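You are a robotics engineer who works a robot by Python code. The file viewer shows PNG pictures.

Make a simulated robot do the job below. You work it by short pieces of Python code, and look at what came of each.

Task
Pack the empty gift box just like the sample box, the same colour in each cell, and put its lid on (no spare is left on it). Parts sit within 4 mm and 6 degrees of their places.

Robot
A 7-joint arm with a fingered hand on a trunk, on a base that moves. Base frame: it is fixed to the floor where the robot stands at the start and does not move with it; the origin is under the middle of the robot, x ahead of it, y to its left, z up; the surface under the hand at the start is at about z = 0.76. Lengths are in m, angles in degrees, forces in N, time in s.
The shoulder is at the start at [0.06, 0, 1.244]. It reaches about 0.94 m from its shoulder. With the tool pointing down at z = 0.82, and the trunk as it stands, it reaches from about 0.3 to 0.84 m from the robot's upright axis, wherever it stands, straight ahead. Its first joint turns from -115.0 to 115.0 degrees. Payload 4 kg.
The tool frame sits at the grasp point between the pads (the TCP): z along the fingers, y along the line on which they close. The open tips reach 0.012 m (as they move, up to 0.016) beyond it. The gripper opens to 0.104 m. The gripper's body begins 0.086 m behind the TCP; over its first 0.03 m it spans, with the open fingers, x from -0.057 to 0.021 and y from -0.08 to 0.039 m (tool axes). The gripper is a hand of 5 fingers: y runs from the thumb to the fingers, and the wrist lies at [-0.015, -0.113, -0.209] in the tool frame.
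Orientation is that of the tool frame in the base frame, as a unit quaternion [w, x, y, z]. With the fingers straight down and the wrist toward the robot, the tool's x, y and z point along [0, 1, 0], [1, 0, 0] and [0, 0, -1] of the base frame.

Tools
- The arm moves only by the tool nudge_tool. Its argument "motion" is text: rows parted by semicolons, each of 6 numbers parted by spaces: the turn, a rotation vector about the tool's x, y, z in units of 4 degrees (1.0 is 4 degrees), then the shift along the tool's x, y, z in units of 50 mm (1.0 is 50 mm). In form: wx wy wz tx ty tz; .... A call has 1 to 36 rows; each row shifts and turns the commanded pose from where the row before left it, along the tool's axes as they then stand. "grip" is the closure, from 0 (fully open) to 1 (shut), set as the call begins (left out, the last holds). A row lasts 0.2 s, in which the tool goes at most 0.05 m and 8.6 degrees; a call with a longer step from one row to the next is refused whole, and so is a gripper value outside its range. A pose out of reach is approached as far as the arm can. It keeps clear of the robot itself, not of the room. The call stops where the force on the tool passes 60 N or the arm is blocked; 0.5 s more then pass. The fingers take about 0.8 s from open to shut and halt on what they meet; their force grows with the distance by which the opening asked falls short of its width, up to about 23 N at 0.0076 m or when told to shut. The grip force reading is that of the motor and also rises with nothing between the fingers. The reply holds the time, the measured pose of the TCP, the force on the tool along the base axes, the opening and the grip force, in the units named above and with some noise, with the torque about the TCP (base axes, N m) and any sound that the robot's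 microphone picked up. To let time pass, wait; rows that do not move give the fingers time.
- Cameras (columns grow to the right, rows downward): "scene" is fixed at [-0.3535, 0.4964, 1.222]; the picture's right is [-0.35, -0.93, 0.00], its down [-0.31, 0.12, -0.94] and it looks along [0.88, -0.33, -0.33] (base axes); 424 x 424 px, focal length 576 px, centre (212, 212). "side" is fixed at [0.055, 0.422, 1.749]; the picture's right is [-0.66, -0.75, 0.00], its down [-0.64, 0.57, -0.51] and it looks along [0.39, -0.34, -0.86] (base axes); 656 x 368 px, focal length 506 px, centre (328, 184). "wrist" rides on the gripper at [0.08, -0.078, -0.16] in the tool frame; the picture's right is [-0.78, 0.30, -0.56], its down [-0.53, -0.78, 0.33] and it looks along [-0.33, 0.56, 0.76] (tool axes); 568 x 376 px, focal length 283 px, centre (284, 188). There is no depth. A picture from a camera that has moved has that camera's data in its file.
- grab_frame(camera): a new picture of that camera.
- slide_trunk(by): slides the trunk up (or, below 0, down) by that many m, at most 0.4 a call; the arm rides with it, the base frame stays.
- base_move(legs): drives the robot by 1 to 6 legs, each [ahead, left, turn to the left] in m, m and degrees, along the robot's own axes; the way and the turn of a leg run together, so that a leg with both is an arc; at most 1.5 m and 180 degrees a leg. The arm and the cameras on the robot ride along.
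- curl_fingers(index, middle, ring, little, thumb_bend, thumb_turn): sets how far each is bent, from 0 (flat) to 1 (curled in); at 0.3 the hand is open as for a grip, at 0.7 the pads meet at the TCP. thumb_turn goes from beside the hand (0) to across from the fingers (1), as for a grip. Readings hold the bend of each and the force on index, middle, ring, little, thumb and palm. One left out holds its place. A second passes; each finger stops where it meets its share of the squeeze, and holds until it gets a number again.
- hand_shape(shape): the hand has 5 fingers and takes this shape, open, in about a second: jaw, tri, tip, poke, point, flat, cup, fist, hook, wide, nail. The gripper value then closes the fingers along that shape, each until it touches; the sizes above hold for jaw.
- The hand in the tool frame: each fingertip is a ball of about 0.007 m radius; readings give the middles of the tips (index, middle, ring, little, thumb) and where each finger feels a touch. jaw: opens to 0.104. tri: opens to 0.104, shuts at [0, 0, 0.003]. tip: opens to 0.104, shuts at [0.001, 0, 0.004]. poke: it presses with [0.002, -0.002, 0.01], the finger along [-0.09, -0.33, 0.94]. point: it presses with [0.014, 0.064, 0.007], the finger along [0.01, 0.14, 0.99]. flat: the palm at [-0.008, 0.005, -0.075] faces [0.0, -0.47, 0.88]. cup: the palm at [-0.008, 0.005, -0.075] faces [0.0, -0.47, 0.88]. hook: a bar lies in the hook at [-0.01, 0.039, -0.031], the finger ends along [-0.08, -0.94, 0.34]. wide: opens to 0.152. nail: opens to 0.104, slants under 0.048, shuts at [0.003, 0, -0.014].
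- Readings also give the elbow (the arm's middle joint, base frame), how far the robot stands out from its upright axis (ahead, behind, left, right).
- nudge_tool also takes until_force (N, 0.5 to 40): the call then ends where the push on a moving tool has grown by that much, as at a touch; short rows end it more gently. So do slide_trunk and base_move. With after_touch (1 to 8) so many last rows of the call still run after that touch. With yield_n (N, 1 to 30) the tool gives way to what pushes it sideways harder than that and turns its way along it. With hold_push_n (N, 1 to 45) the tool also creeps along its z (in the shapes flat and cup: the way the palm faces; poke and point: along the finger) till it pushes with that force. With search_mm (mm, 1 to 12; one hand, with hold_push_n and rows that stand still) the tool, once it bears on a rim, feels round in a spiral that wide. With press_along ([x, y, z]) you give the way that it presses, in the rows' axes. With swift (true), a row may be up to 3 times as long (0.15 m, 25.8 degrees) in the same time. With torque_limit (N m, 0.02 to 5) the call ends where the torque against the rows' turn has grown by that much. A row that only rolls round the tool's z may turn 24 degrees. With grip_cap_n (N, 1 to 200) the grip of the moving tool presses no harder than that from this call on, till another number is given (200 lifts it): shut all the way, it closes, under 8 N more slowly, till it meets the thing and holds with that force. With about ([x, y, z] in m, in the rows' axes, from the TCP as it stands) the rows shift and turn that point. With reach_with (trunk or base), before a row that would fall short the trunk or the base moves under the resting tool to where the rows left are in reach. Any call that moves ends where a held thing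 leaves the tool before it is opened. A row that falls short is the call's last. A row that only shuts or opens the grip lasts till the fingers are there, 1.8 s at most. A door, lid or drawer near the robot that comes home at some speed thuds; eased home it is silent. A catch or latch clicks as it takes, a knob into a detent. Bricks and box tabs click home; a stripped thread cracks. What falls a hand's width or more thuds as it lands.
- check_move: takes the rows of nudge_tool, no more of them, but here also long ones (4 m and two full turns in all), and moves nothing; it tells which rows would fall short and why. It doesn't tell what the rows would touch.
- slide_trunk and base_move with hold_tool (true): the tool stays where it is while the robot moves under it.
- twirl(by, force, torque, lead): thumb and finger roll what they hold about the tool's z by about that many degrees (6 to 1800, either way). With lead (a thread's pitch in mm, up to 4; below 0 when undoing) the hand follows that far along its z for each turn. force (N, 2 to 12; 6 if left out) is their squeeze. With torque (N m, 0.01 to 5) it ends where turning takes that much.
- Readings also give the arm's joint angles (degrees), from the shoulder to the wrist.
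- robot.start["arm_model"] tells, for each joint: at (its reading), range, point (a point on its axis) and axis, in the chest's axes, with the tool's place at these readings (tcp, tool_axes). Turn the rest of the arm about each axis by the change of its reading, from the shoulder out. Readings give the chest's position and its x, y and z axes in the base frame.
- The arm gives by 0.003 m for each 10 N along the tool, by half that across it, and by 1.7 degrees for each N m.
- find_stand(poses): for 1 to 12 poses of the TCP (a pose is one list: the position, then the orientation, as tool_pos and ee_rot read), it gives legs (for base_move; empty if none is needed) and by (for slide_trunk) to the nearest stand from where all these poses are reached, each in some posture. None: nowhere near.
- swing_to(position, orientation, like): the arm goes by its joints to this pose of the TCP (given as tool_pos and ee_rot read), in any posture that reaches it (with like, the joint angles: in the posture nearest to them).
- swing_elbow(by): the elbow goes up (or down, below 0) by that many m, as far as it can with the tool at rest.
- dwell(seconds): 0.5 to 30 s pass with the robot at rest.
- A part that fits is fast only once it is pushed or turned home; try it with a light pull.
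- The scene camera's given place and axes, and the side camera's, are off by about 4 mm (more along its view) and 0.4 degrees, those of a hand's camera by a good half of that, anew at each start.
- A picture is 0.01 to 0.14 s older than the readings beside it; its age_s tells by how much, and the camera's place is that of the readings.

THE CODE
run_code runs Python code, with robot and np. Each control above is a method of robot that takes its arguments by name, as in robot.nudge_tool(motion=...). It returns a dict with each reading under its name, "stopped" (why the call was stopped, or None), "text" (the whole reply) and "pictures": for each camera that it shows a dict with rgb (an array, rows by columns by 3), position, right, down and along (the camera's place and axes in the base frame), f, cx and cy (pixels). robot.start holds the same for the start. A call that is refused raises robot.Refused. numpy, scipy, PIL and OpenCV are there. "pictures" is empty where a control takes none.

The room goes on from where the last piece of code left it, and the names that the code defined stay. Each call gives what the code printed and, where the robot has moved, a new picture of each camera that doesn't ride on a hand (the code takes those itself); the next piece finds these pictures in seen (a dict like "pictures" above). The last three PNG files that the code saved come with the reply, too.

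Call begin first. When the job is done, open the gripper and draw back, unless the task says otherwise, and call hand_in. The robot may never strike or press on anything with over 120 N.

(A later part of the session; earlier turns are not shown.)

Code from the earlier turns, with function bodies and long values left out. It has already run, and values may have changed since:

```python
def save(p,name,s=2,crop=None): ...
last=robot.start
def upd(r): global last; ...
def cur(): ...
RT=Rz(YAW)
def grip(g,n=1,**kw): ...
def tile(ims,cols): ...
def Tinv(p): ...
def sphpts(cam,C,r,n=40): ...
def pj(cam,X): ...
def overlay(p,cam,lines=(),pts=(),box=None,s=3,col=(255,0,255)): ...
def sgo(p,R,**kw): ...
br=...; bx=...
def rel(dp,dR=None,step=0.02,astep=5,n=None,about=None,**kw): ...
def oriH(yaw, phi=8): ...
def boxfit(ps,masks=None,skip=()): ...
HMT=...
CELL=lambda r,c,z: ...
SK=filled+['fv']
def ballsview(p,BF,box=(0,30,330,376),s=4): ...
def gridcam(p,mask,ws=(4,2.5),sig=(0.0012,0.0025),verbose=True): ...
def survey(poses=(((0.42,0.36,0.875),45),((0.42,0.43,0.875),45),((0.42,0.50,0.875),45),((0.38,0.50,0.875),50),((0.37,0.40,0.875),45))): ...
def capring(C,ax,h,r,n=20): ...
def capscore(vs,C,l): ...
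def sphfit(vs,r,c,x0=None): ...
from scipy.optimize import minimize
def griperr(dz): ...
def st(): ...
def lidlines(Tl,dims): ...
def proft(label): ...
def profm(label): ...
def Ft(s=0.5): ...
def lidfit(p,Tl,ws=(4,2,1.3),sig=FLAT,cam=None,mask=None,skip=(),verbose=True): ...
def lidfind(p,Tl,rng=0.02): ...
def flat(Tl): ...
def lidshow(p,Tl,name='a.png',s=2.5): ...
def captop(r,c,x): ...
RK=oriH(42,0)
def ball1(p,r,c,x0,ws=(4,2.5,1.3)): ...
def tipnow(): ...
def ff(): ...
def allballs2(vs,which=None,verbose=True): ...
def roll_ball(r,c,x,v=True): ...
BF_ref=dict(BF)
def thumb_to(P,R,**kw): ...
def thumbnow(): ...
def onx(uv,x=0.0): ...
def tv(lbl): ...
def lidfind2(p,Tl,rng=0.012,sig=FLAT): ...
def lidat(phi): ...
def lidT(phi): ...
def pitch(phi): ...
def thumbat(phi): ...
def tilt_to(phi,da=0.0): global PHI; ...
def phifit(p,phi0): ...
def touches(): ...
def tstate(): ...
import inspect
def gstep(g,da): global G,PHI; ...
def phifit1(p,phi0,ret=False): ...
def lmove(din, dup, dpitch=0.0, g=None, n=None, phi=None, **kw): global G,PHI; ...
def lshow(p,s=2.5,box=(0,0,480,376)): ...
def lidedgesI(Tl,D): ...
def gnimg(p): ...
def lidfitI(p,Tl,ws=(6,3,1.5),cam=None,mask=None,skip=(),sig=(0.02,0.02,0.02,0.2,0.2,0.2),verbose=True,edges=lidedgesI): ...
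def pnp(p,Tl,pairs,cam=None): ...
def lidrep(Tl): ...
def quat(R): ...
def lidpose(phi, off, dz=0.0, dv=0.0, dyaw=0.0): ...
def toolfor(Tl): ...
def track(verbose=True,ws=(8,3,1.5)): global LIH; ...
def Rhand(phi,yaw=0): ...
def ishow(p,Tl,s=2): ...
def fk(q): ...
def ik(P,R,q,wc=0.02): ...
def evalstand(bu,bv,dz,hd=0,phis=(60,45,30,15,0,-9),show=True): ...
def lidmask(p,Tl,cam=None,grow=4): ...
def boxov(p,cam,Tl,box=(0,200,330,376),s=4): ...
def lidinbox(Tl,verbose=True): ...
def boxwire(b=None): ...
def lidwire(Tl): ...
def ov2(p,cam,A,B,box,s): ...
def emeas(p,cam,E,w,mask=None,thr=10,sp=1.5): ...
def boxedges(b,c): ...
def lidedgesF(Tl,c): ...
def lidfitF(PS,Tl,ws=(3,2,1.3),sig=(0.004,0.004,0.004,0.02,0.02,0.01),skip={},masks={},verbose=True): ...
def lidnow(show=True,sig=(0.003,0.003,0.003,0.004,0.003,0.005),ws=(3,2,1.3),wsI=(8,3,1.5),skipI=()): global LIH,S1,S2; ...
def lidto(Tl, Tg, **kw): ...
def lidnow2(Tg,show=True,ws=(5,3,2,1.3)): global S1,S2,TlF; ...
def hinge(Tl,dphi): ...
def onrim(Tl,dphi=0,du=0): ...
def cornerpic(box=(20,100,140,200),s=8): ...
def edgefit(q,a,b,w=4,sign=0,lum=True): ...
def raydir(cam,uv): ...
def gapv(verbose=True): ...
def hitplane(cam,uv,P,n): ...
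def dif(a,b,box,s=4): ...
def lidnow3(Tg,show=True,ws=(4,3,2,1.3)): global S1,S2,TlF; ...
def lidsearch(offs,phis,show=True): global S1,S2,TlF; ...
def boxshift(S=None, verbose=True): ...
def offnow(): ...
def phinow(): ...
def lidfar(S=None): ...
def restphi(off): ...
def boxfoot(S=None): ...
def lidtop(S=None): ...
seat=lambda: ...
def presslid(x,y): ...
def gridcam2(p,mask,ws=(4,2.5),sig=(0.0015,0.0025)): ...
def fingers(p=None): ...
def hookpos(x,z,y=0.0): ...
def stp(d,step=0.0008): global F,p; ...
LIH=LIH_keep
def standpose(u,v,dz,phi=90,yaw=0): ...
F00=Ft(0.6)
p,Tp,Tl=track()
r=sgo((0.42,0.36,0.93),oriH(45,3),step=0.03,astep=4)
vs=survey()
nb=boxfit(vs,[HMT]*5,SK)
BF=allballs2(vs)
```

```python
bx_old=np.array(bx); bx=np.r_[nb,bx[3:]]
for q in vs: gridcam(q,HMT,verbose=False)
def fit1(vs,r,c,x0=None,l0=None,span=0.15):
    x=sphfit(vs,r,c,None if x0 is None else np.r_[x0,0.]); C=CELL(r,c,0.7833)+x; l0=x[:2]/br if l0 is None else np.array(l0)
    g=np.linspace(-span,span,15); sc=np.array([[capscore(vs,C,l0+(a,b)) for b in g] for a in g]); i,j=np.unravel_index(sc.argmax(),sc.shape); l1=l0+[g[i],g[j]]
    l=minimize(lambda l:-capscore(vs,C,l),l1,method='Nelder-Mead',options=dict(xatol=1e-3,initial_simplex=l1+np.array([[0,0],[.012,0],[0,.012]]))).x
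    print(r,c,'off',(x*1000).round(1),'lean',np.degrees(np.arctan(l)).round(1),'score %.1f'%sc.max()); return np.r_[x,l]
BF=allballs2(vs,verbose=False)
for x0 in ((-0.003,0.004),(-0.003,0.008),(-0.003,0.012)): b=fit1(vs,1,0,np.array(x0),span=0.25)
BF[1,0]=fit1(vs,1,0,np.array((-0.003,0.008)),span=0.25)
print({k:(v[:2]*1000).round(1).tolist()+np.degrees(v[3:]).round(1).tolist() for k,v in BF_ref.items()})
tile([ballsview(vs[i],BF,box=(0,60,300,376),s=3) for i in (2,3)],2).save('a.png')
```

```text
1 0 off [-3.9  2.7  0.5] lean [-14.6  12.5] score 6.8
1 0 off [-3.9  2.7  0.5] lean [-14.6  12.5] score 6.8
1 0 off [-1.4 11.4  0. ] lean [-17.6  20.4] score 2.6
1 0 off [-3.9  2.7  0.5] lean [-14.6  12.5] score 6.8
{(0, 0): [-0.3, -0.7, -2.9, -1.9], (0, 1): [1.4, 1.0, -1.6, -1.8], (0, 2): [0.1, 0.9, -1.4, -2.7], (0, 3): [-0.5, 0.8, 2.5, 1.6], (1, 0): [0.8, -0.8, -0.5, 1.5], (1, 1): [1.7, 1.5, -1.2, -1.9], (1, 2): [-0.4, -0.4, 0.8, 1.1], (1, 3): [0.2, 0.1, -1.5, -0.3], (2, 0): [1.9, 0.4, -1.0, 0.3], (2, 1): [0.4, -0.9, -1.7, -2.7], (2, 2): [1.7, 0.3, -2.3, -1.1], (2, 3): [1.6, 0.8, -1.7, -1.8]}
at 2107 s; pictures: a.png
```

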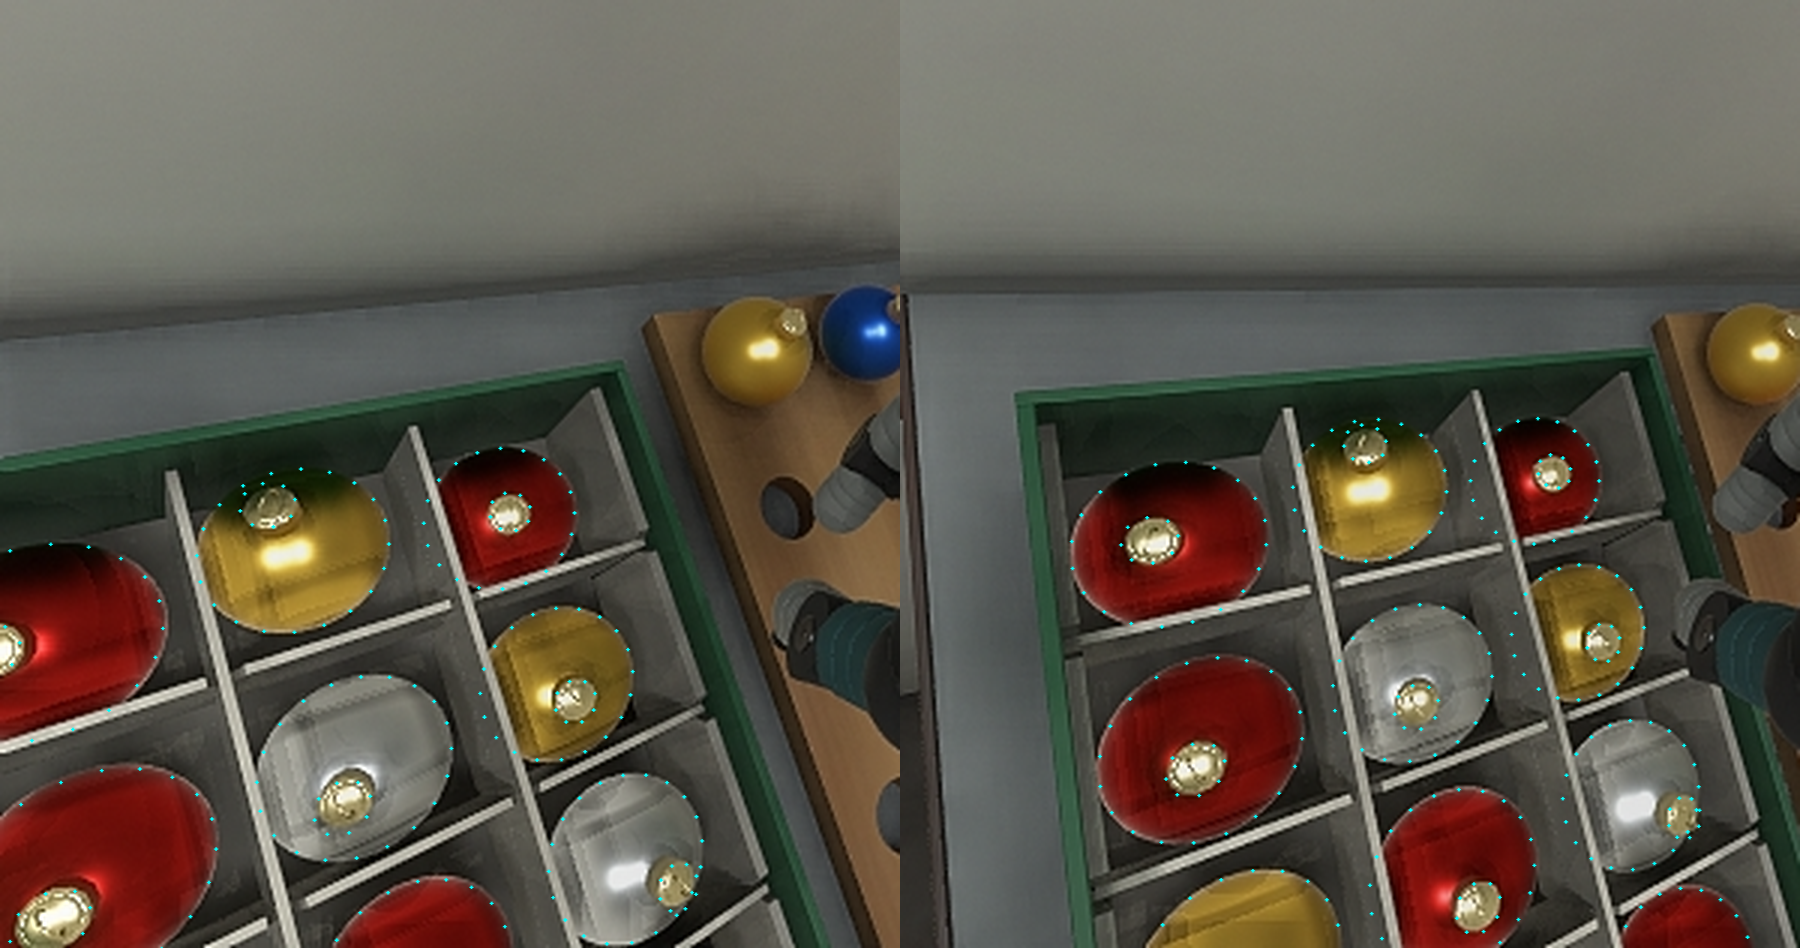

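```python
rel((0,0,0.03),step=0.015)
upd(robot.hand_shape(shape='point')); TIP=np.array(last['fingertips'][0]); print(TIP)
for rc in ((1,2),(1,3),(0,2)):
    p=roll_ball(*rc,BF[rc])
save(p,'a.png')
```

```text
[ 0.0133  0.066  -0.0015]
(1, 2) roll [2.8 3.1] touch 3 [-0.9 -0.9 -0.4] 1.3 ball [-3.2 -3.5] [-3.2 -3.3] 12
  drag [6.5 6.6 1.4] 3.6 ball moved [3.1 3.1] 13
  after: moved [2.  2.3] 18
(1, 3) roll [3.  3.4] touch 1 [ 0.7 -0.2  1.1] 0.5 ball [-1.9 -3. ] [-1.3 -3.1] 13
  drag [7.3 7.2 0.7] 2.3 ball moved [3.2 4. ] 15
  after: moved [3.5 3.1] 21
(0, 2) roll [-0.3  4.6] touch 1 [-0.4  0.2  1.1] 0.8 ball [ 1. -3.] [ 0.4 -2.7] 17
  drag [0.5 9.8 0.4] 1.6 ball moved [-0.   4.3] 15
  drag [-1.  10.1  0.7] 0.5 ball moved [-1.1  4.7] 14
  after: moved [-0.4  4.5] 25
at 2145 s; pictures: scene, side, a.png
```

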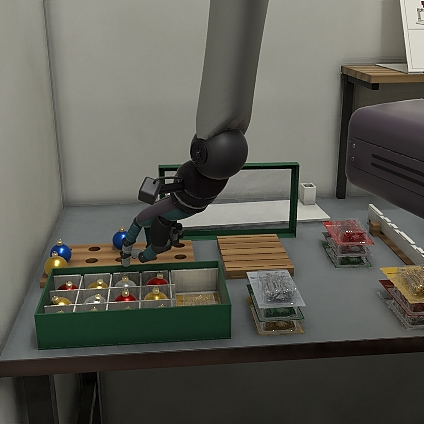

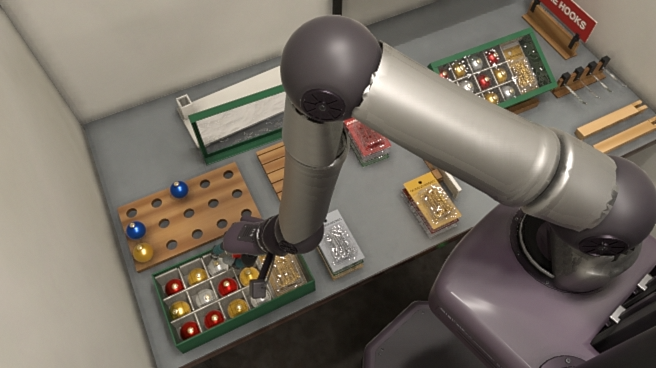

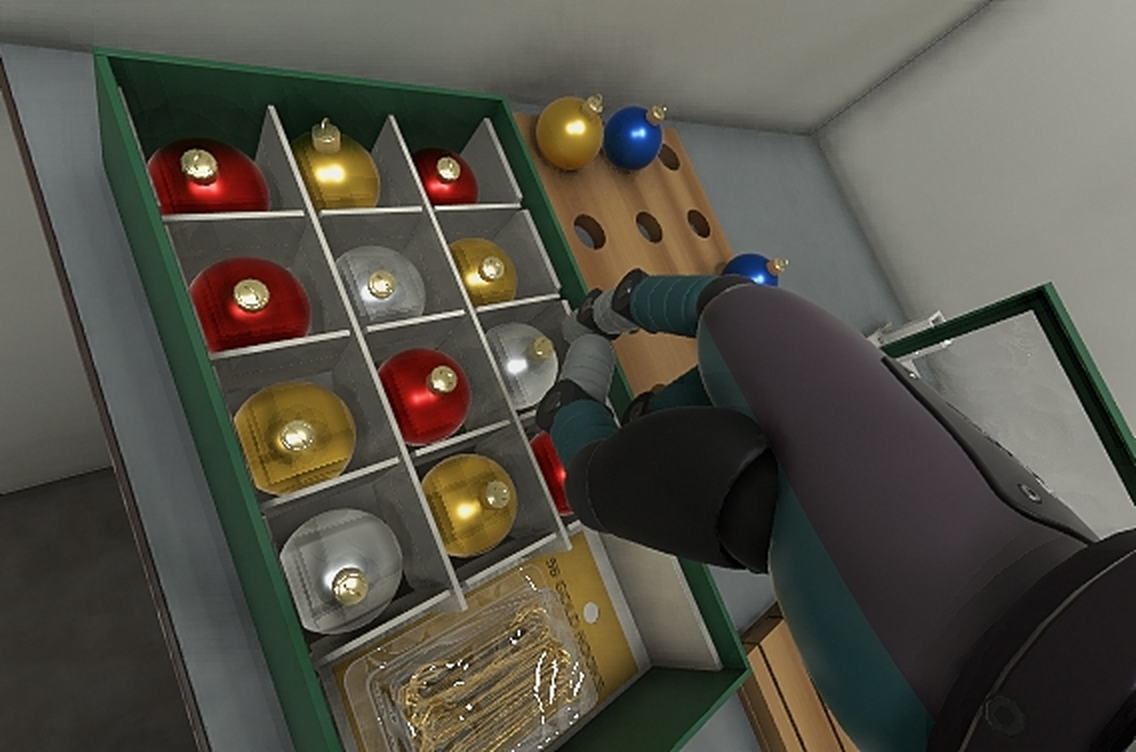

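```python
def roll_ball(r,c,x,v=True):
    K,ax=captop(r,c,x); Tc=K+0.0066*ax
    roll=-(0.25*x[:2]+0.75*br*np.arctan(x[3:])); rise=(0.0257+0.0066)*(1-ax[2])
    sgo(np.r_[Tc[:2],0.838]-RT.T@RK@TIP,RK,step=0.03); sgo(Tc+[0,0,0.0085]-RT.T@RK@TIP,RK,step=0.008)
    p,t=tipnow(); e=t-Tc
    rel([-e[0]*0.85,-e[1]*0.85,0.0028-e[2]],step=0.0015); p,t=tipnow(); e=t-Tc
    b0,n0=ball1(p,r,c,x[:2]); k=0
    while ff()<0.25 and k<8:
        dxy=-e[:2]*0.6 if (k==0 and np.abs(e[:2]).max()>0.0008) else np.zeros(2)
        rel([dxy[0],dxy[1],-min(0.0012,max(0.0006,e[2]-0.0006*k-0.0008))],step=0.0006); k+=1
    p,t0=tipnow(); b,n=ball1(p,r,c,b0); t=t0
    if v: print((r,c),'roll',(roll*1000).round(1),'touch',k,((t-Tc)*1000).round(1),ff(),'ball',(b0*1000).round(1),(b*1000).round(1),n)
    if ff()<0.2: rel([0,0,0.02],step=0.005); print('  no touch'); return p
    for it in range(4):
        d=roll*2.32-(t-t0)[:2]
        if np.linalg.norm(d)<0.0009: break
        g=(0.55 if np.linalg.norm(d)>0.006 else 0.9) if it==0 else (0.9 if it==1 else 0.7)
        dz=(0.0004 if ff()>1.0 else (-0.0003 if ff()<0.25 else 0))+(0.6*rise if it==0 else 0)
        rel([d[0]*g,d[1]*g,dz],step=0.0012)
        p,t=tipnow(); b,n=ball1(p,r,c,b0+(t-t0)[:2]/2.32)
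        if v: print('  drag',((t-t0)*1000).round(1),ff(),'ball moved',((b-b0)*1000).round(1),n)
    rel([0,0,0.004],step=0.001); rel([0,0,0.018],step=0.008)
    p,t=tipnow(); b,n=ball1(p,r,c,b); print('  after: moved',((b-b0)*1000).round(1),n)
    return p
for rc in ((0,3),(2,3),(2,2),(2,1),(2,0)):
    p=roll_ball(*rc,BF[rc])
save(p,'a.png')
```

```text
(0, 3) roll [-3.6  4.1] touch 1 [0.4 0.1 1.8] 0.9 ball [ 3.  -3.7] [ 2.9 -3.8] 20
  drag [-4.7  5.8  0.7] 0.9 ball moved [-2.2  2.6] 16
  drag [-8.   8.8  0.5] 2.2 ball moved [-3.7  4. ] 14
  after: moved [-3.6  3.5] 27
(2, 3) roll [4.1 4.1] touch 3 [0.2 0.3 0.6] 1.6 ball [-1.8 -2.6] [-1.9 -2.2] 8
  drag [4.8 4.8 1.3] 0.3 ball moved [2.4 2.8] 10
  drag [8.6 8.8 1.7] 0.3 ball moved [4.4 5. ] 8
  drag [9.4 9.6 1.6] 1.4 ball moved [4.5 5.5] 10
  after: moved [5.5 5.1] 16
(2, 2) roll [4.  3.5] touch 3 [-0.5 -0.3 -0.1] 0.2 ball [-0.9 -2.9] [ 1.  -3.7] 7
  drag [4.8 4.4 0.9] 0.1 ball moved [2.8 2.3] 7
  drag [8.4 7.3 1.5] 2.4 ball moved [4.  3.6] 9
  drag [9.  7.3 1.9] 1.1 ball moved [3.6 3.3] 8
  drag [9.5 8.4 1.2] 1.0 ball moved [3.  4.6] 9
  after: moved [4.6 4.2] 17
(2, 1) roll [3.1 3.2] touch 2 [0.5 0.  0.3] 1.0 ball [-3.1 -3.1] [-2.6 -3.1] 7
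  drag [3.6 3.7 0.7] 0.3 ball moved [2.3 1.6] 8
  drag [6.6 8.2 1.3] 0.9 ball moved [4.  3.7] 8
  drag [6.8 7.2 0.9] 1.1 ball moved [4.1 3.2] 8
  after: moved [4.6 3.4] 14
(2, 0) roll [4.2 3. ] touch 3 [0.1 0.2 0.8] 1.4 ball [-3.  -2.5] [-2.4 -2.5] 6
  drag [5.9 3.8 0.8] 1.1 ball moved [2.7 1.9] 8
  drag [9.  7.3 0.5] 1.7 ball moved [4.1 3.7] 8
  after: moved [2.6 3.1] 15
at 2213 s; pictures: scene, side, a.png
```

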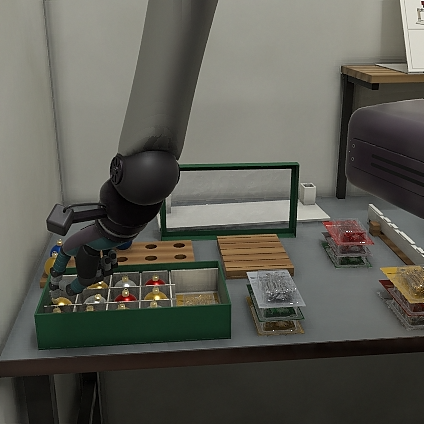

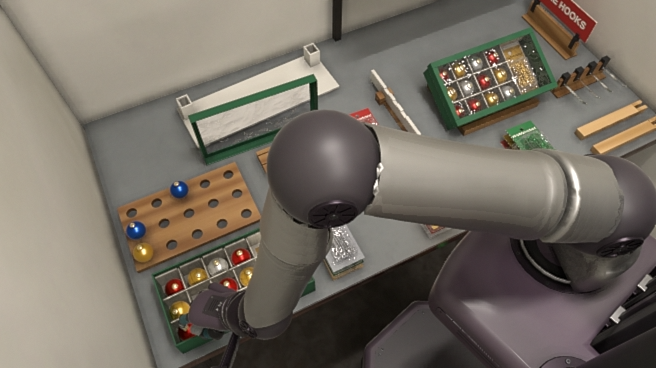

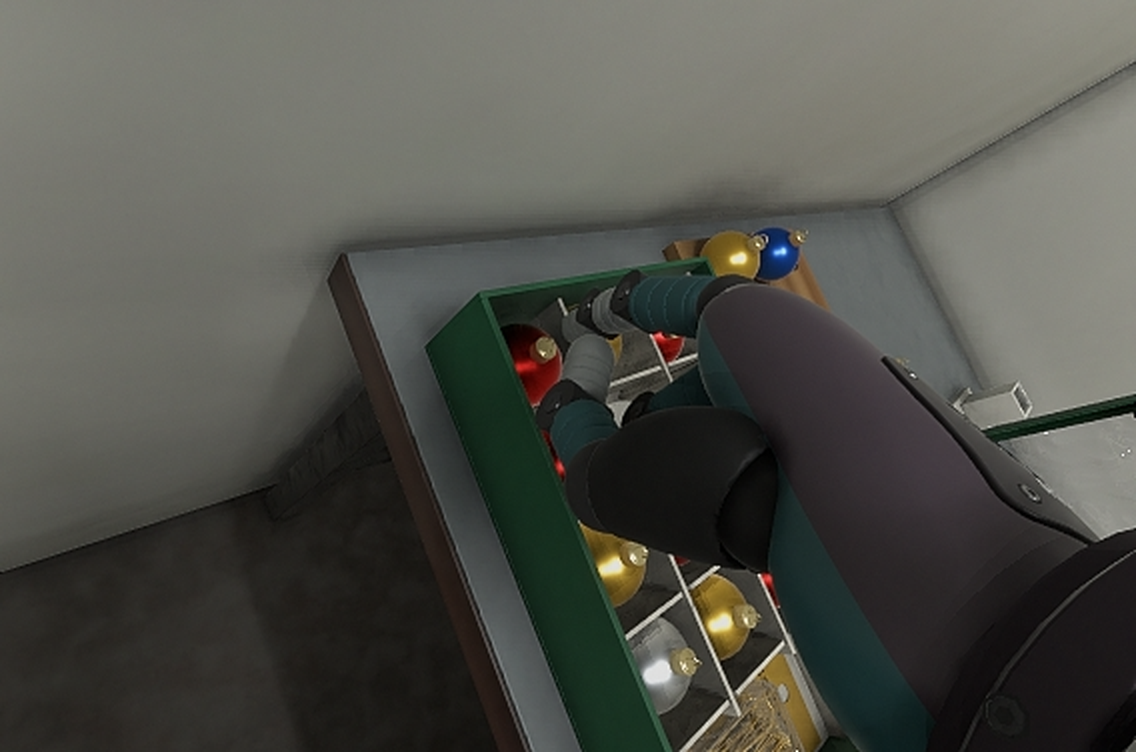

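```python
for rc in ((0,0),(1,0),(0,1),(1,1)):
    p=roll_ball(*rc,BF[rc])
rel((0,0,0.04),step=0.015)
upd(robot.hand_shape(shape='tip')); grip(0.87,2)
vs=survey(); BF=allballs2(vs); ballsview(vs[1],BF,s=3).save('a.png')
```

```text
(0, 0) roll [4.3 2.9] touch 3 [ 0.1 -0.5 -0.4] 0.8 ball [-2.9 -2.7] [-2.7 -3.6] 10
  drag [4.7 4.7 0.5] 1.8 ball moved [2.4 1.8] 11
  drag [9.1 6.9 0.8] 2.1 ball moved [4.2 2.9] 12
  after: moved [3.3 2.1] 19
(1, 0) roll [ 4.7 -3.8] touch 3 [-1.   0.6 -0. ] 1.0 ball [-2.6  2.6] [-2.6  2.7] 1
  drag [ 6.8 -4.8  1.1] 0.8 ball moved [ 1.  -1.5] 8
  drag [10.6 -8.1  2. ] 1.3 ball moved [ 2.3 -2.9] 11
  after: moved [ 2.8 -3.4] 17
(0, 1) roll [4.1 3.8] touch 3 [ 0.3 -0.1  0.1] 1.7 ball [-2.  -2.8] [-1.6 -2.5] 11
  drag [4.7 4.4 1.1] 0.1 ball moved [2.3 2.4] 13
  drag [9.2 8.7 1.2] 2.0 ball moved [5.7 4.2] 11
  after: moved [5.2 3.6] 18
(1, 1) roll [5.2 4.3] touch 3 [-0.2 -0.2  0.1] 0.5 ball [-2.7 -2.6] [-2.6 -2.4] 11
  drag [6.6 6.2 2. ] 2.1 ball moved [3.1 2.4] 13
  drag [10.8  9.8  2.4] 0.9 ball moved [4.5 4.8] 13
  drag [11.3 10.1  2.1] 1.5 ball moved [5.3 5.4] 11
  after: moved [5.6 5. ] 20
  gridcam [-0.4   0.29  0.6 ] [-0.07  0.04 -0.19] res 0.23 558
  gridcam [-0.54  1.33 -1.02] [-0.05  0.02 -0.12] res 0.23 538
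  gridcam [ 1.06  0.26 -1.66] [-0.01 -0.01 -0.08] res 0.23 396
  gridcam [ 0.55  0.25 -0.83] [ 0.07  0.04 -0.06] res 0.23 354
  gridcam [-0.75  0.44  0.62] [-0.03  0.02 -0.1 ] res 0.26 436
0 0 off [ 0.6 -0.6 -0.4] |0.9| lean [-1.  -3.6] |3.7| score 7.5
0 1 off [2.1 1.2 0.4] |2.4| lean [ 0.1 -2.5] |2.5| score 6.3
0 2 off [0.2 1.5 0.1] |1.5| lean [-1.7 -2.6] |3.1| score 6.5
0 3 off [-1.3  0.2 -0.3] |1.3| lean [ 0.7 -1.4] |1.6| score 7.6
1 0 off [ 0.4 -1.3  0.4] |1.4| lean [-3.7  0.9] |3.8| score 7.2
1 1 off [2.4 2.2 0.3] |3.3| lean [-0.7 -1.8] |2.0| score 6.1
1 2 off [-1.  -0.9 -0.4] |1.3| lean [-2.2 -1.4] |2.6| score 7.7
1 3 off [0.8 0.  0.4] |0.9| lean [-0.3 -1.5] |1.5| score 7.4
2 0 off [ 1.5  0.5 -0.1] |1.6| lean [-3.8 -0.8] |3.9| score 7.6
2 1 off [ 1.4  0.6 -0.4] |1.6| lean [1.6 1.1] |2.0| score 7.7
2 2 off [2.4 1.4 0.1] |2.8| lean [-0.6  2.7] |2.8| score 7.1
2 3 off [3.3 2.1 0.4] |3.9| lean [3.3 2. ] |3.9| score 6.8
at 2280 s; pictures: scene, side, a.png
```

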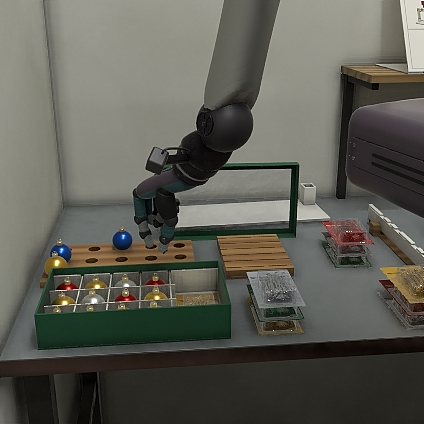

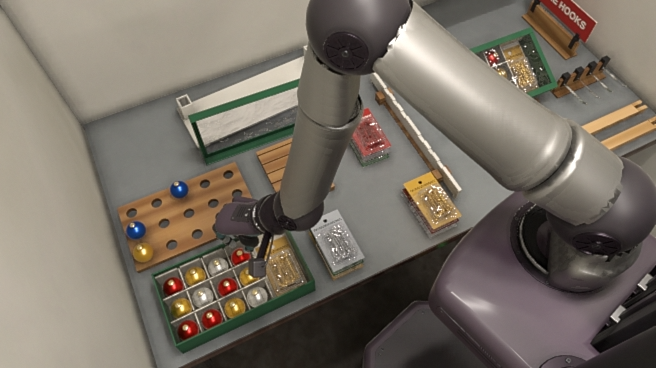

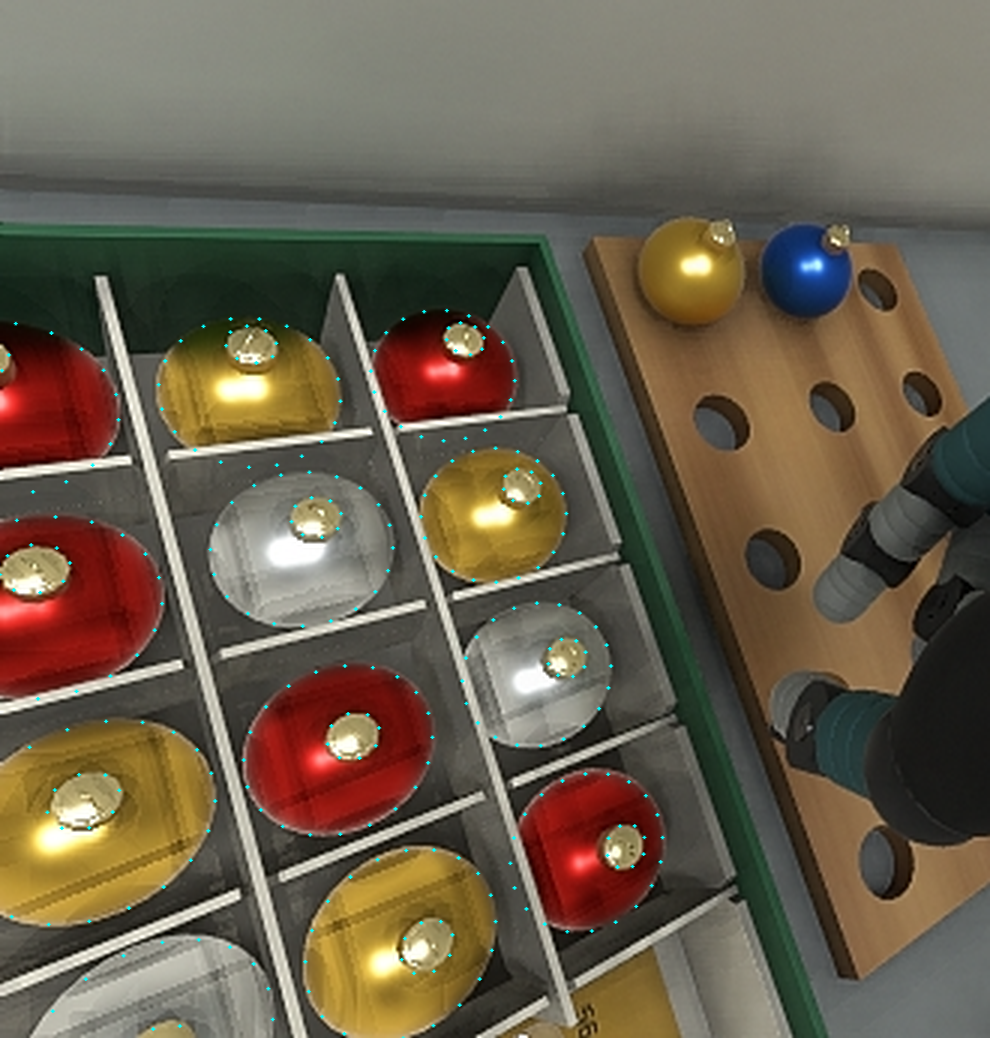

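```python
def roll_path(r,c,x,path):
    K,ax=captop(r,c,x); Tc=K+0.0066*ax
    sgo(np.r_[Tc[:2],0.838]-RT.T@RK@TIP,RK,step=0.03); sgo(Tc+[0,0,0.0085]-RT.T@RK@TIP,RK,step=0.008)
    p,t=tipnow(); e=t-Tc
    rel([-e[0]*0.85,-e[1]*0.85,0.0028-e[2]],step=0.0015); p,t=tipnow(); e=t-Tc
    b0,n0=ball1(p,r,c,x[:2]); k=0
    while ff()<0.25 and k<8:
        dxy=-e[:2]*0.6 if (k==0 and np.abs(e[:2]).max()>0.0008) else np.zeros(2)
        rel([dxy[0],dxy[1],-min(0.0012,max(0.0006,e[2]-0.0006*k-0.0008))],step=0.0006); k+=1
    p,t0=tipnow(); b,n=ball1(p,r,c,b0); t=t0
    print((r,c),'touch',k,((t-Tc)*1000).round(1),ff(),'ball',(b0*1000).round(1),(b*1000).round(1),n)
    for tg in path:
        for it in range(3):
            d=np.array(tg)-(t-t0)[:2]
            if np.linalg.norm(d)<0.0007: break
            dz=(0.0003 if ff()>1.2 else (-0.0004 if ff()<0.3 else 0))
            g=0.9 if it==0 else 0.7
            rel([d[0]*g,d[1]*g,dz],step=0.0008)
            p,t=tipnow(); b,n=ball1(p,r,c,b)
            print('  drag',((t-t0)*1000).round(1),ff(),'ball',(b*1000).round(1),n)
    rel([0,0,0.004],step=0.001); rel([0,0,0.018],step=0.008)
    p,t=tipnow(); b,n=ball1(p,r,c,b); print('  after',(b*1000).round(1),n)
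    return p
rel((0,0,0.03),step=0.015)
upd(robot.hand_shape(shape='point')); TIP=np.array(last['fingertips'][0]); print(TIP)
p=roll_path(1,1,BF[1,1],[(0.0022,0.0024),(0.0043,0.0047),(0.0012,0.0016),(-0.0015,-0.001)])
for rc in ((2,3),(2,2),(0,0),(1,0),(2,0)):
    p=roll_ball(*rc,BF[rc])
rel((0,0,0.04),step=0.015)
upd(robot.hand_shape(shape='tip')); grip(0.87,2)
vs=survey(); BF=allballs2(vs); ballsview(vs[1],BF,s=3).save('a.png')
```

```text
[0.0142 0.0614 0.0017]
(1, 1) touch 2 [-0.2 -0.1  0.4] 0.0 ball [2.6 2.4] [2.9 2.9] 15
  drag [ 2.   2.  -0.8] 0.0 ball [2.9 3. ] 16
  drag [ 4.1  4.7 -1.4] 0.0 ball [3. 3.] 17
  drag [ 1.6  1.5 -1.8] 0.0 ball [3.  2.9] 15
  drag [-0.7 -0.9 -2.3] 0.3 ball [3.  2.7] 16
  drag [-1.2 -0.7 -2.2] 0.1 ball [2.9 2.8] 14
  after [3.1 2.5] 30
(2, 3) roll [-1.7 -1. ] touch 5 [-1.1  0.3 -1.6] 0.4 ball [3.6 2.8] [3.3 2.9] 11
  drag [-3.4 -2.1  0.2] 0.7 ball moved [-1.4 -1.1] 9
  after: moved [-1.1 -1.3] 23
(2, 2) roll [-0.5 -1. ] touch 7 [ 0.9 -0.2 -2.7] 0.4 ball [2.8 1.6] [3.7 2. ] 10
  drag [-1.  -1.8  0.8] 0.4 ball moved [ 0.6 -0.6] 10
  after: moved [ 0.4 -0.7] 24
(0, 0) roll [0.1 1.1] touch 7 [-0.3  0.1 -2.2] 0.6 ball [ 0.6 -0.5] [ 0.9 -0.7] 14
  drag [ 0.1  2.6 -0.2] 0.4 ball moved [0.1 0.9] 13
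  after: moved [-0.2  0.8] 23
(1, 0) roll [0.8 0.1] touch 6 [-0.3  0.6 -2.4] 0.6 ball [-1.2 -1. ] [-0.4 -0.7] 12
  drag [1.4 0.2 0.1] 0.4 ball moved [0.5 0.3] 12
  after: moved [1.8 0. ] 24
(2, 0) roll [0.6 0.1] touch 8 [-0.3  0.7 -2.5] 0.7 ball [-0.4  0.5] [0.1 1. ] 8
  drag [1.7 0.4 0. ] 1.0 ball moved [1.3 0.8] 9
  after: moved [ 1.4 -0.2] 20
  gridcam [-0.55  0.25  0.18] [-0.12  0.02 -0.12] res 0.22 559
  gridcam [-0.88  0.8   0.32] [-0.08  0.01 -0.08] res 0.24 537
  gridcam [ 0.62  0.35 -1.61] [-0.02  0.   -0.06] res 0.21 395
  gridcam [ 0.38  0.29 -0.6 ] [ 0.05  0.02 -0.02] res 0.23 350
  gridcam [-0.6   0.14 -0.55] [-0.07  0.05 -0.09] res 0.24 441
0 0 off [ 0.3  0.2 -0.3] |0.4| lean [-1.7 -0.8] |1.8| score 7.5
0 1 off [2.1 1.2 0.3] |2.4| lean [ 0.  -2.4] |2.4| score 6.7
0 2 off [0.1 1.4 0.1] |1.4| lean [-1.8 -2.2] |2.8| score 6.5
0 3 off [-1.3  0.1 -0.3] |1.3| lean [ 0.9 -2.2] |2.4| score 7.3
1 0 off [ 0.7 -1.4  0.6] |1.5| lean [-1.9  0.6] |2.0| score 7.4
1 1 off [2.3 2.4 0.5] |3.4| lean [-0.1  0.1] |0.1| score 6.3
1 2 off [-1.1 -1.  -0.4] |1.5| lean [-1.8 -2. ] |2.7| score 7.8
1 3 off [0.8 0.  0.3] |0.8| lean [-0.7 -1.4] |1.5| score 7.6
2 0 off [ 2.   0.4 -0. ] |2.0| lean [-1.8 -0.5] |1.9| score 7.8
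2 1 off [ 1.4  0.5 -0.2] |1.5| lean [1.4 1.4] |2.0| score 7.9
2 2 off [ 2.2  0.8 -0. ] |2.3| lean [-0.3  1. ] |1.0| score 7.7
2 3 off [1.8 1.3 0.2] |2.2| lean [-2.1 -0.8] |2.3| score 6.9
at 2373 s; pictures: scene, side, a.png
```

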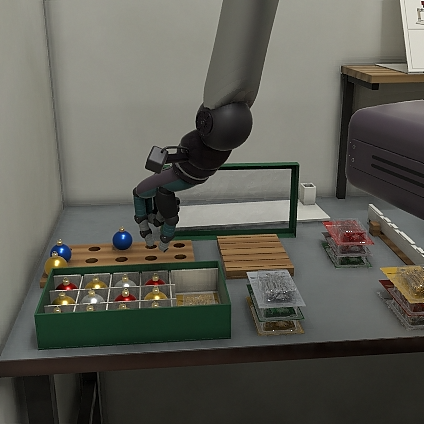

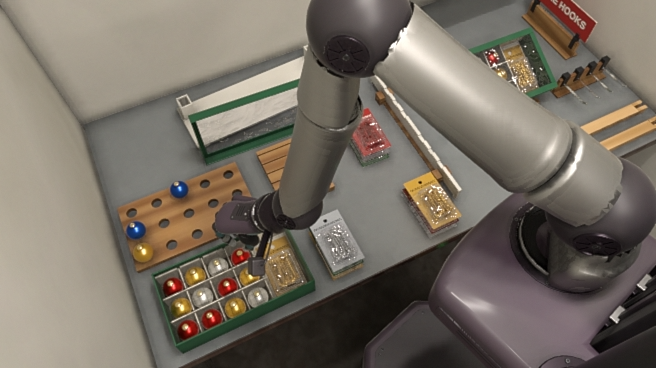

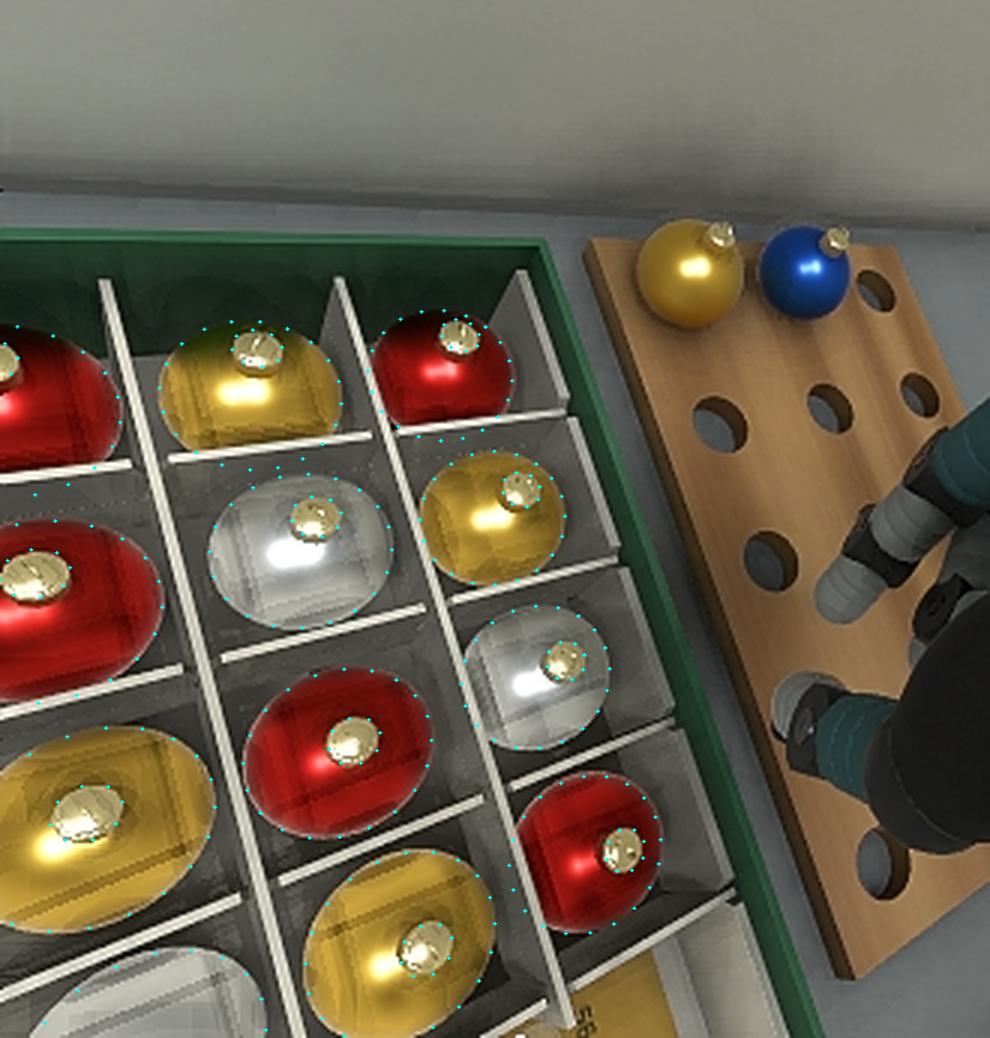

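```python
def roll_path(r,c,x,path):
    K,ax=captop(r,c,x); Tc=K+0.0066*ax
    sgo(np.r_[Tc[:2],0.838]-RT.T@RK@TIP,RK,step=0.03); sgo(Tc+[0,0,0.0085]-RT.T@RK@TIP,RK,step=0.008)
    p,t=tipnow(); e=t-Tc
    rel([-e[0]*0.85,-e[1]*0.85,0.0028-e[2]],step=0.0015); p,t=tipnow(); e=t-Tc
    b0,n0=ball1(p,r,c,x[:2]); k=0
    while (ff()<0.35 or ff()<0.35) and k<10:
        dxy=-e[:2]*0.6 if (k==0 and np.abs(e[:2]).max()>0.0008) else np.zeros(2)
        rel([dxy[0],dxy[1],-min(0.0012,max(0.0006,e[2]-0.0006*k-0.0008))],step=0.0006); k+=1
    p,t0=tipnow(); b,n=ball1(p,r,c,b0); t=t0
    print((r,c),'touch',k,((t-Tc)*1000).round(1),ff(),'ball',(b0*1000).round(1),(b*1000).round(1),n)
    for tg in path:
        for it in range(3):
            d=np.array(tg)-(t-t0)[:2]
            if np.linalg.norm(d)<0.0007: break
            dz=(0.0003 if ff()>1.3 else (-0.0004 if ff()<0.35 else 0))
            g=0.9 if it==0 else 0.7
            rel([d[0]*g,d[1]*g,dz],step=0.0008)
            p,t=tipnow(); b,n=ball1(p,r,c,b)
            print('  drag',((t-t0)*1000).round(1),ff(),'ball',(b*1000).round(1),n)
    rel([0,0,0.004],step=0.001); rel([0,0,0.018],step=0.008)
    p,t=tipnow(); b,n=ball1(p,r,c,b); print('  after',(b*1000).round(1),n)
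    return p
rel((0,0,0.03),step=0.015)
upd(robot.hand_shape(shape='point')); upd(robot.dwell(seconds=1)); TIP=np.array(last['fingertips'][0]); print(TIP)
p=roll_path(1,1,BF[1,1],[(0.002,0.002),(0.0042,0.0042),(0.001,0.001),(-0.0012,-0.0012)])
rel((0,0,0.04),step=0.015)
upd(robot.hand_shape(shape='tip')); grip(0.87,2)
vs=survey(); BF=allballs2(vs); ballsview(vs[1],BF,s=3).save('a.png')
```

```text
[ 0.0139  0.0629 -0.0007]
(1, 1) touch 3 [-0.6 -0.1 -0.3] 0.9 ball [2.3 2.7] [1.1 2. ] 13
  drag [1.8 1.3 0.5] 1.0 ball [3.3 3.7] 15
  drag [1.7 1.5 0.2] 0.7 ball [1.9 2.7] 14
  drag [ 3.4  3.9 -0.5] 0.8 ball [3.4 3.9] 15
  drag [ 3.9  5.  -0.4] 0.3 ball [2.1 1. ] 14
  drag [ 4.4  4.1 -0.7] 1.3 ball [2.7 0.6] 14
  drag [1.7 2.  0.2] 1.0 ball [ 0.7 -1.3] 13
  drag [ 0.5  0.4 -0.5] 1.6 ball [ 0.2 -1.9] 11
  drag [ 1.   0.6 -0.1] 1.3 ball [ 0.8 -1.2] 13
  drag [-0.6 -0.6  0.3] 0.9 ball [ 0.1 -2.1] 11
  drag [-1.1 -1.3 -0.2] 1.2 ball [-0.6 -2.8] 11
  after [ 0.  -2.1] 22
  gridcam [-0.83  0.64  1.37] [-0.12 -0.05 -0.02] res 0.23 562
  gridcam [-1.04  0.64  0.19] [-0.2  -0.08 -0.02] res 0.25 539
  gridcam [-0.92  0.27 -0.07] [-0.03  0.01  0.01] res 0.16 398
  gridcam [-0.95 -0.03 -0.35] [0.   0.   0.02] res 0.14 341
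  gridcam [-0.84  0.41  0.88] [-0.07 -0.08 -0.08] res 0.25 439
0 0 off [-0.1  0.2 -0.2] |0.2| lean [-1.9 -1.3] |2.3| score 7.6
0 1 off [1.6 1.  0.6] |1.9| lean [-0.1 -2.1] |2.1| score 6.4
0 2 off [-0.2  1.1  0.5] |1.1| lean [-1.8 -2.1] |2.8| score 6.5
0 3 off [-1.6 -0.1 -0. ] |1.6| lean [ 0.5 -1.3] |1.4| score 7.2
1 0 off [ 0.3 -1.4  0.6] |1.4| lean [-2.1  0.8] |2.3| score 7.4
1 1 off [-0.3 -2.5  0.5] |2.5| lean [0.4 4.5] |4.5| score 5.0
1 2 off [-1.6 -1.  -0.3] |1.9| lean [-2.  -1.8] |2.7| score 7.7
1 3 off [ 0.7 -0.   0.2] |0.7| lean [-1.  -1.5] |1.8| score 7.5
2 0 off [ 1.4  0.4 -0. ] |1.5| lean [-2.4 -0.7] |2.5| score 7.8
2 1 off [0.7 0.2 0.1] |0.7| lean [1.4 1.3] |1.9| score 7.8
2 2 off [1.8 0.7 0.1] |1.9| lean [-1.3  0.7] |1.5| score 7.4
2 3 off [1.4 1.2 0.1] |1.8| lean [-2.1 -1.2] |2.4| score 6.9
at 2412 s; pictures: scene, side, a.png
```

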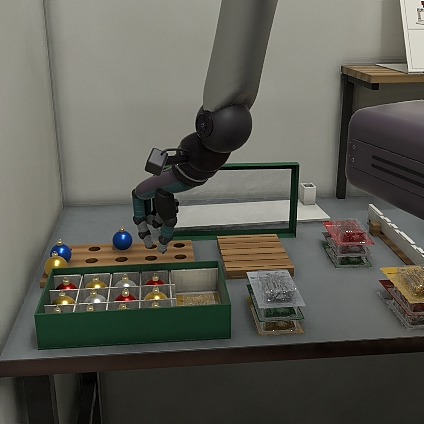

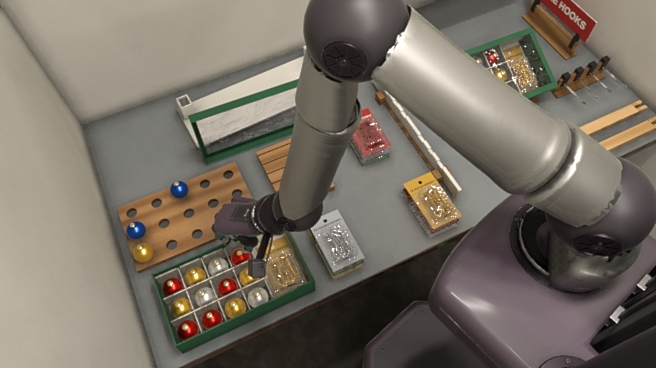

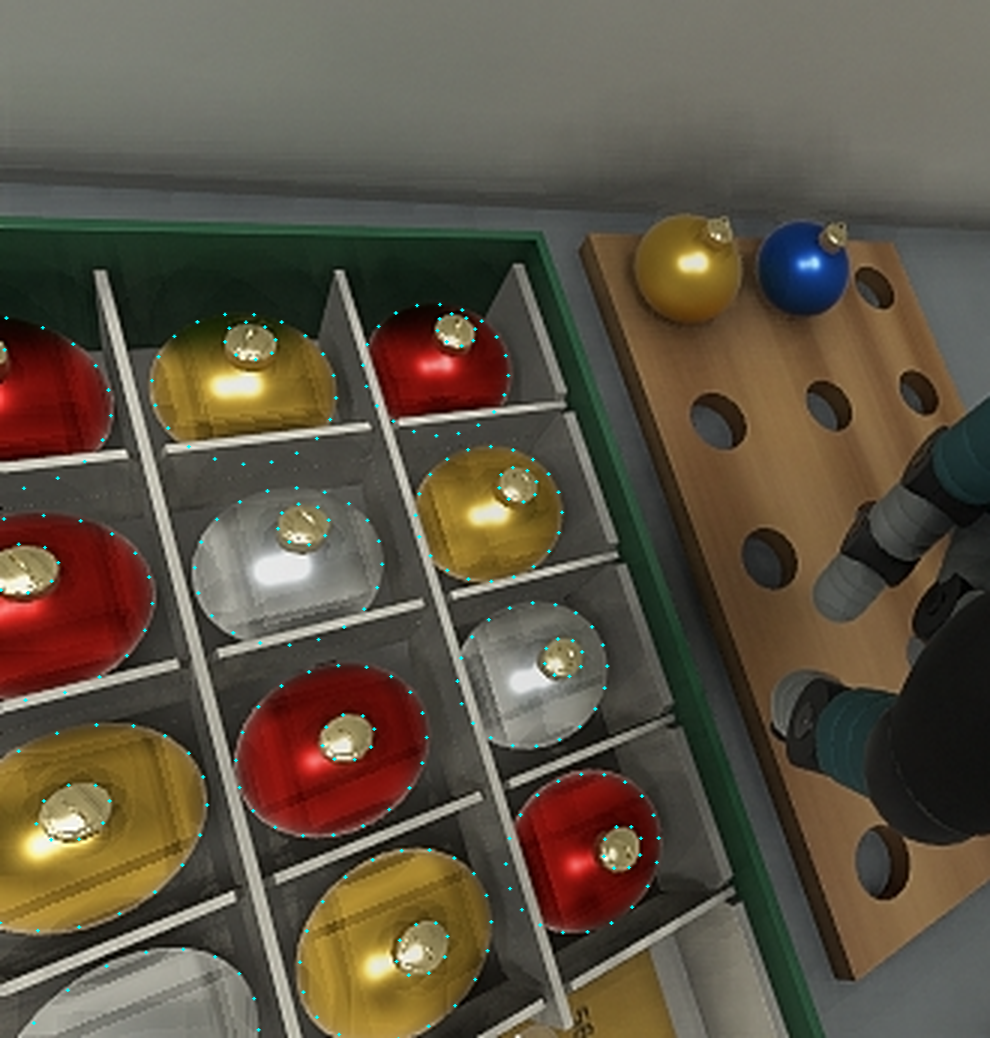

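```python
import inspect
x=fit1(vs,1,1,(-0.0003,-0.0025),(0,0.05),0.2)
x2=fit1(vs,1,1,(0,0),(0,0.0),0.2)
ims=[]
for k in range(len(vs)):
    p=vs[k]
    C=CELL(1,1,0.7833)+x[:3]
    K=C+0.0257*np.r_[x[3:],1]
    pos,Rc=p['cam'][0],p['cam'][1]
    print(k,type(p['cam']),len(p['cam']))
```

```text
1 1 off [-0.3 -2.5  0.5] lean [0.4 4.5] score 6.4
1 1 off [-0.3 -2.5  0.5] lean [0.4 4.5] score 6.4
0 <class 'tuple'> 6
1 <class 'tuple'> 6
2 <class 'tuple'> 6
3 <class 'tuple'> 6
4 <class 'tuple'> 6
at 2412 s; pictures: none, as the robot has not moved
```

```python
def closeups(vs,r,c,x,h=42,s=7):
    ims=[]
    for p in vs:
        C=CELL(r,c,0.7833)+x[:3]; ax=np.r_[x[3:],1.]; ax/=np.linalg.norm(ax)
        uv=pj(p['cam'],C[None])[0]
        if not(0<uv[0]<568 and 0<uv[1]<376): continue
        X,d=capring(C,ax,0.0257,0.005)
        pts=np.r_[sphpts(p['cam'],C,br,20)[0],pj(p['cam'],X[::4])]
        b=(int(uv[0]-h),int(uv[1]-h-5),int(uv[0]+h),int(uv[1]+h-5))
        ims.append(overlay(p,p['cam'],[],pts,b,s))
    return ims
tile(closeups(vs,1,1,x),3).save('a.png')
```

```text
at 2412 s; pictures: a.png
```

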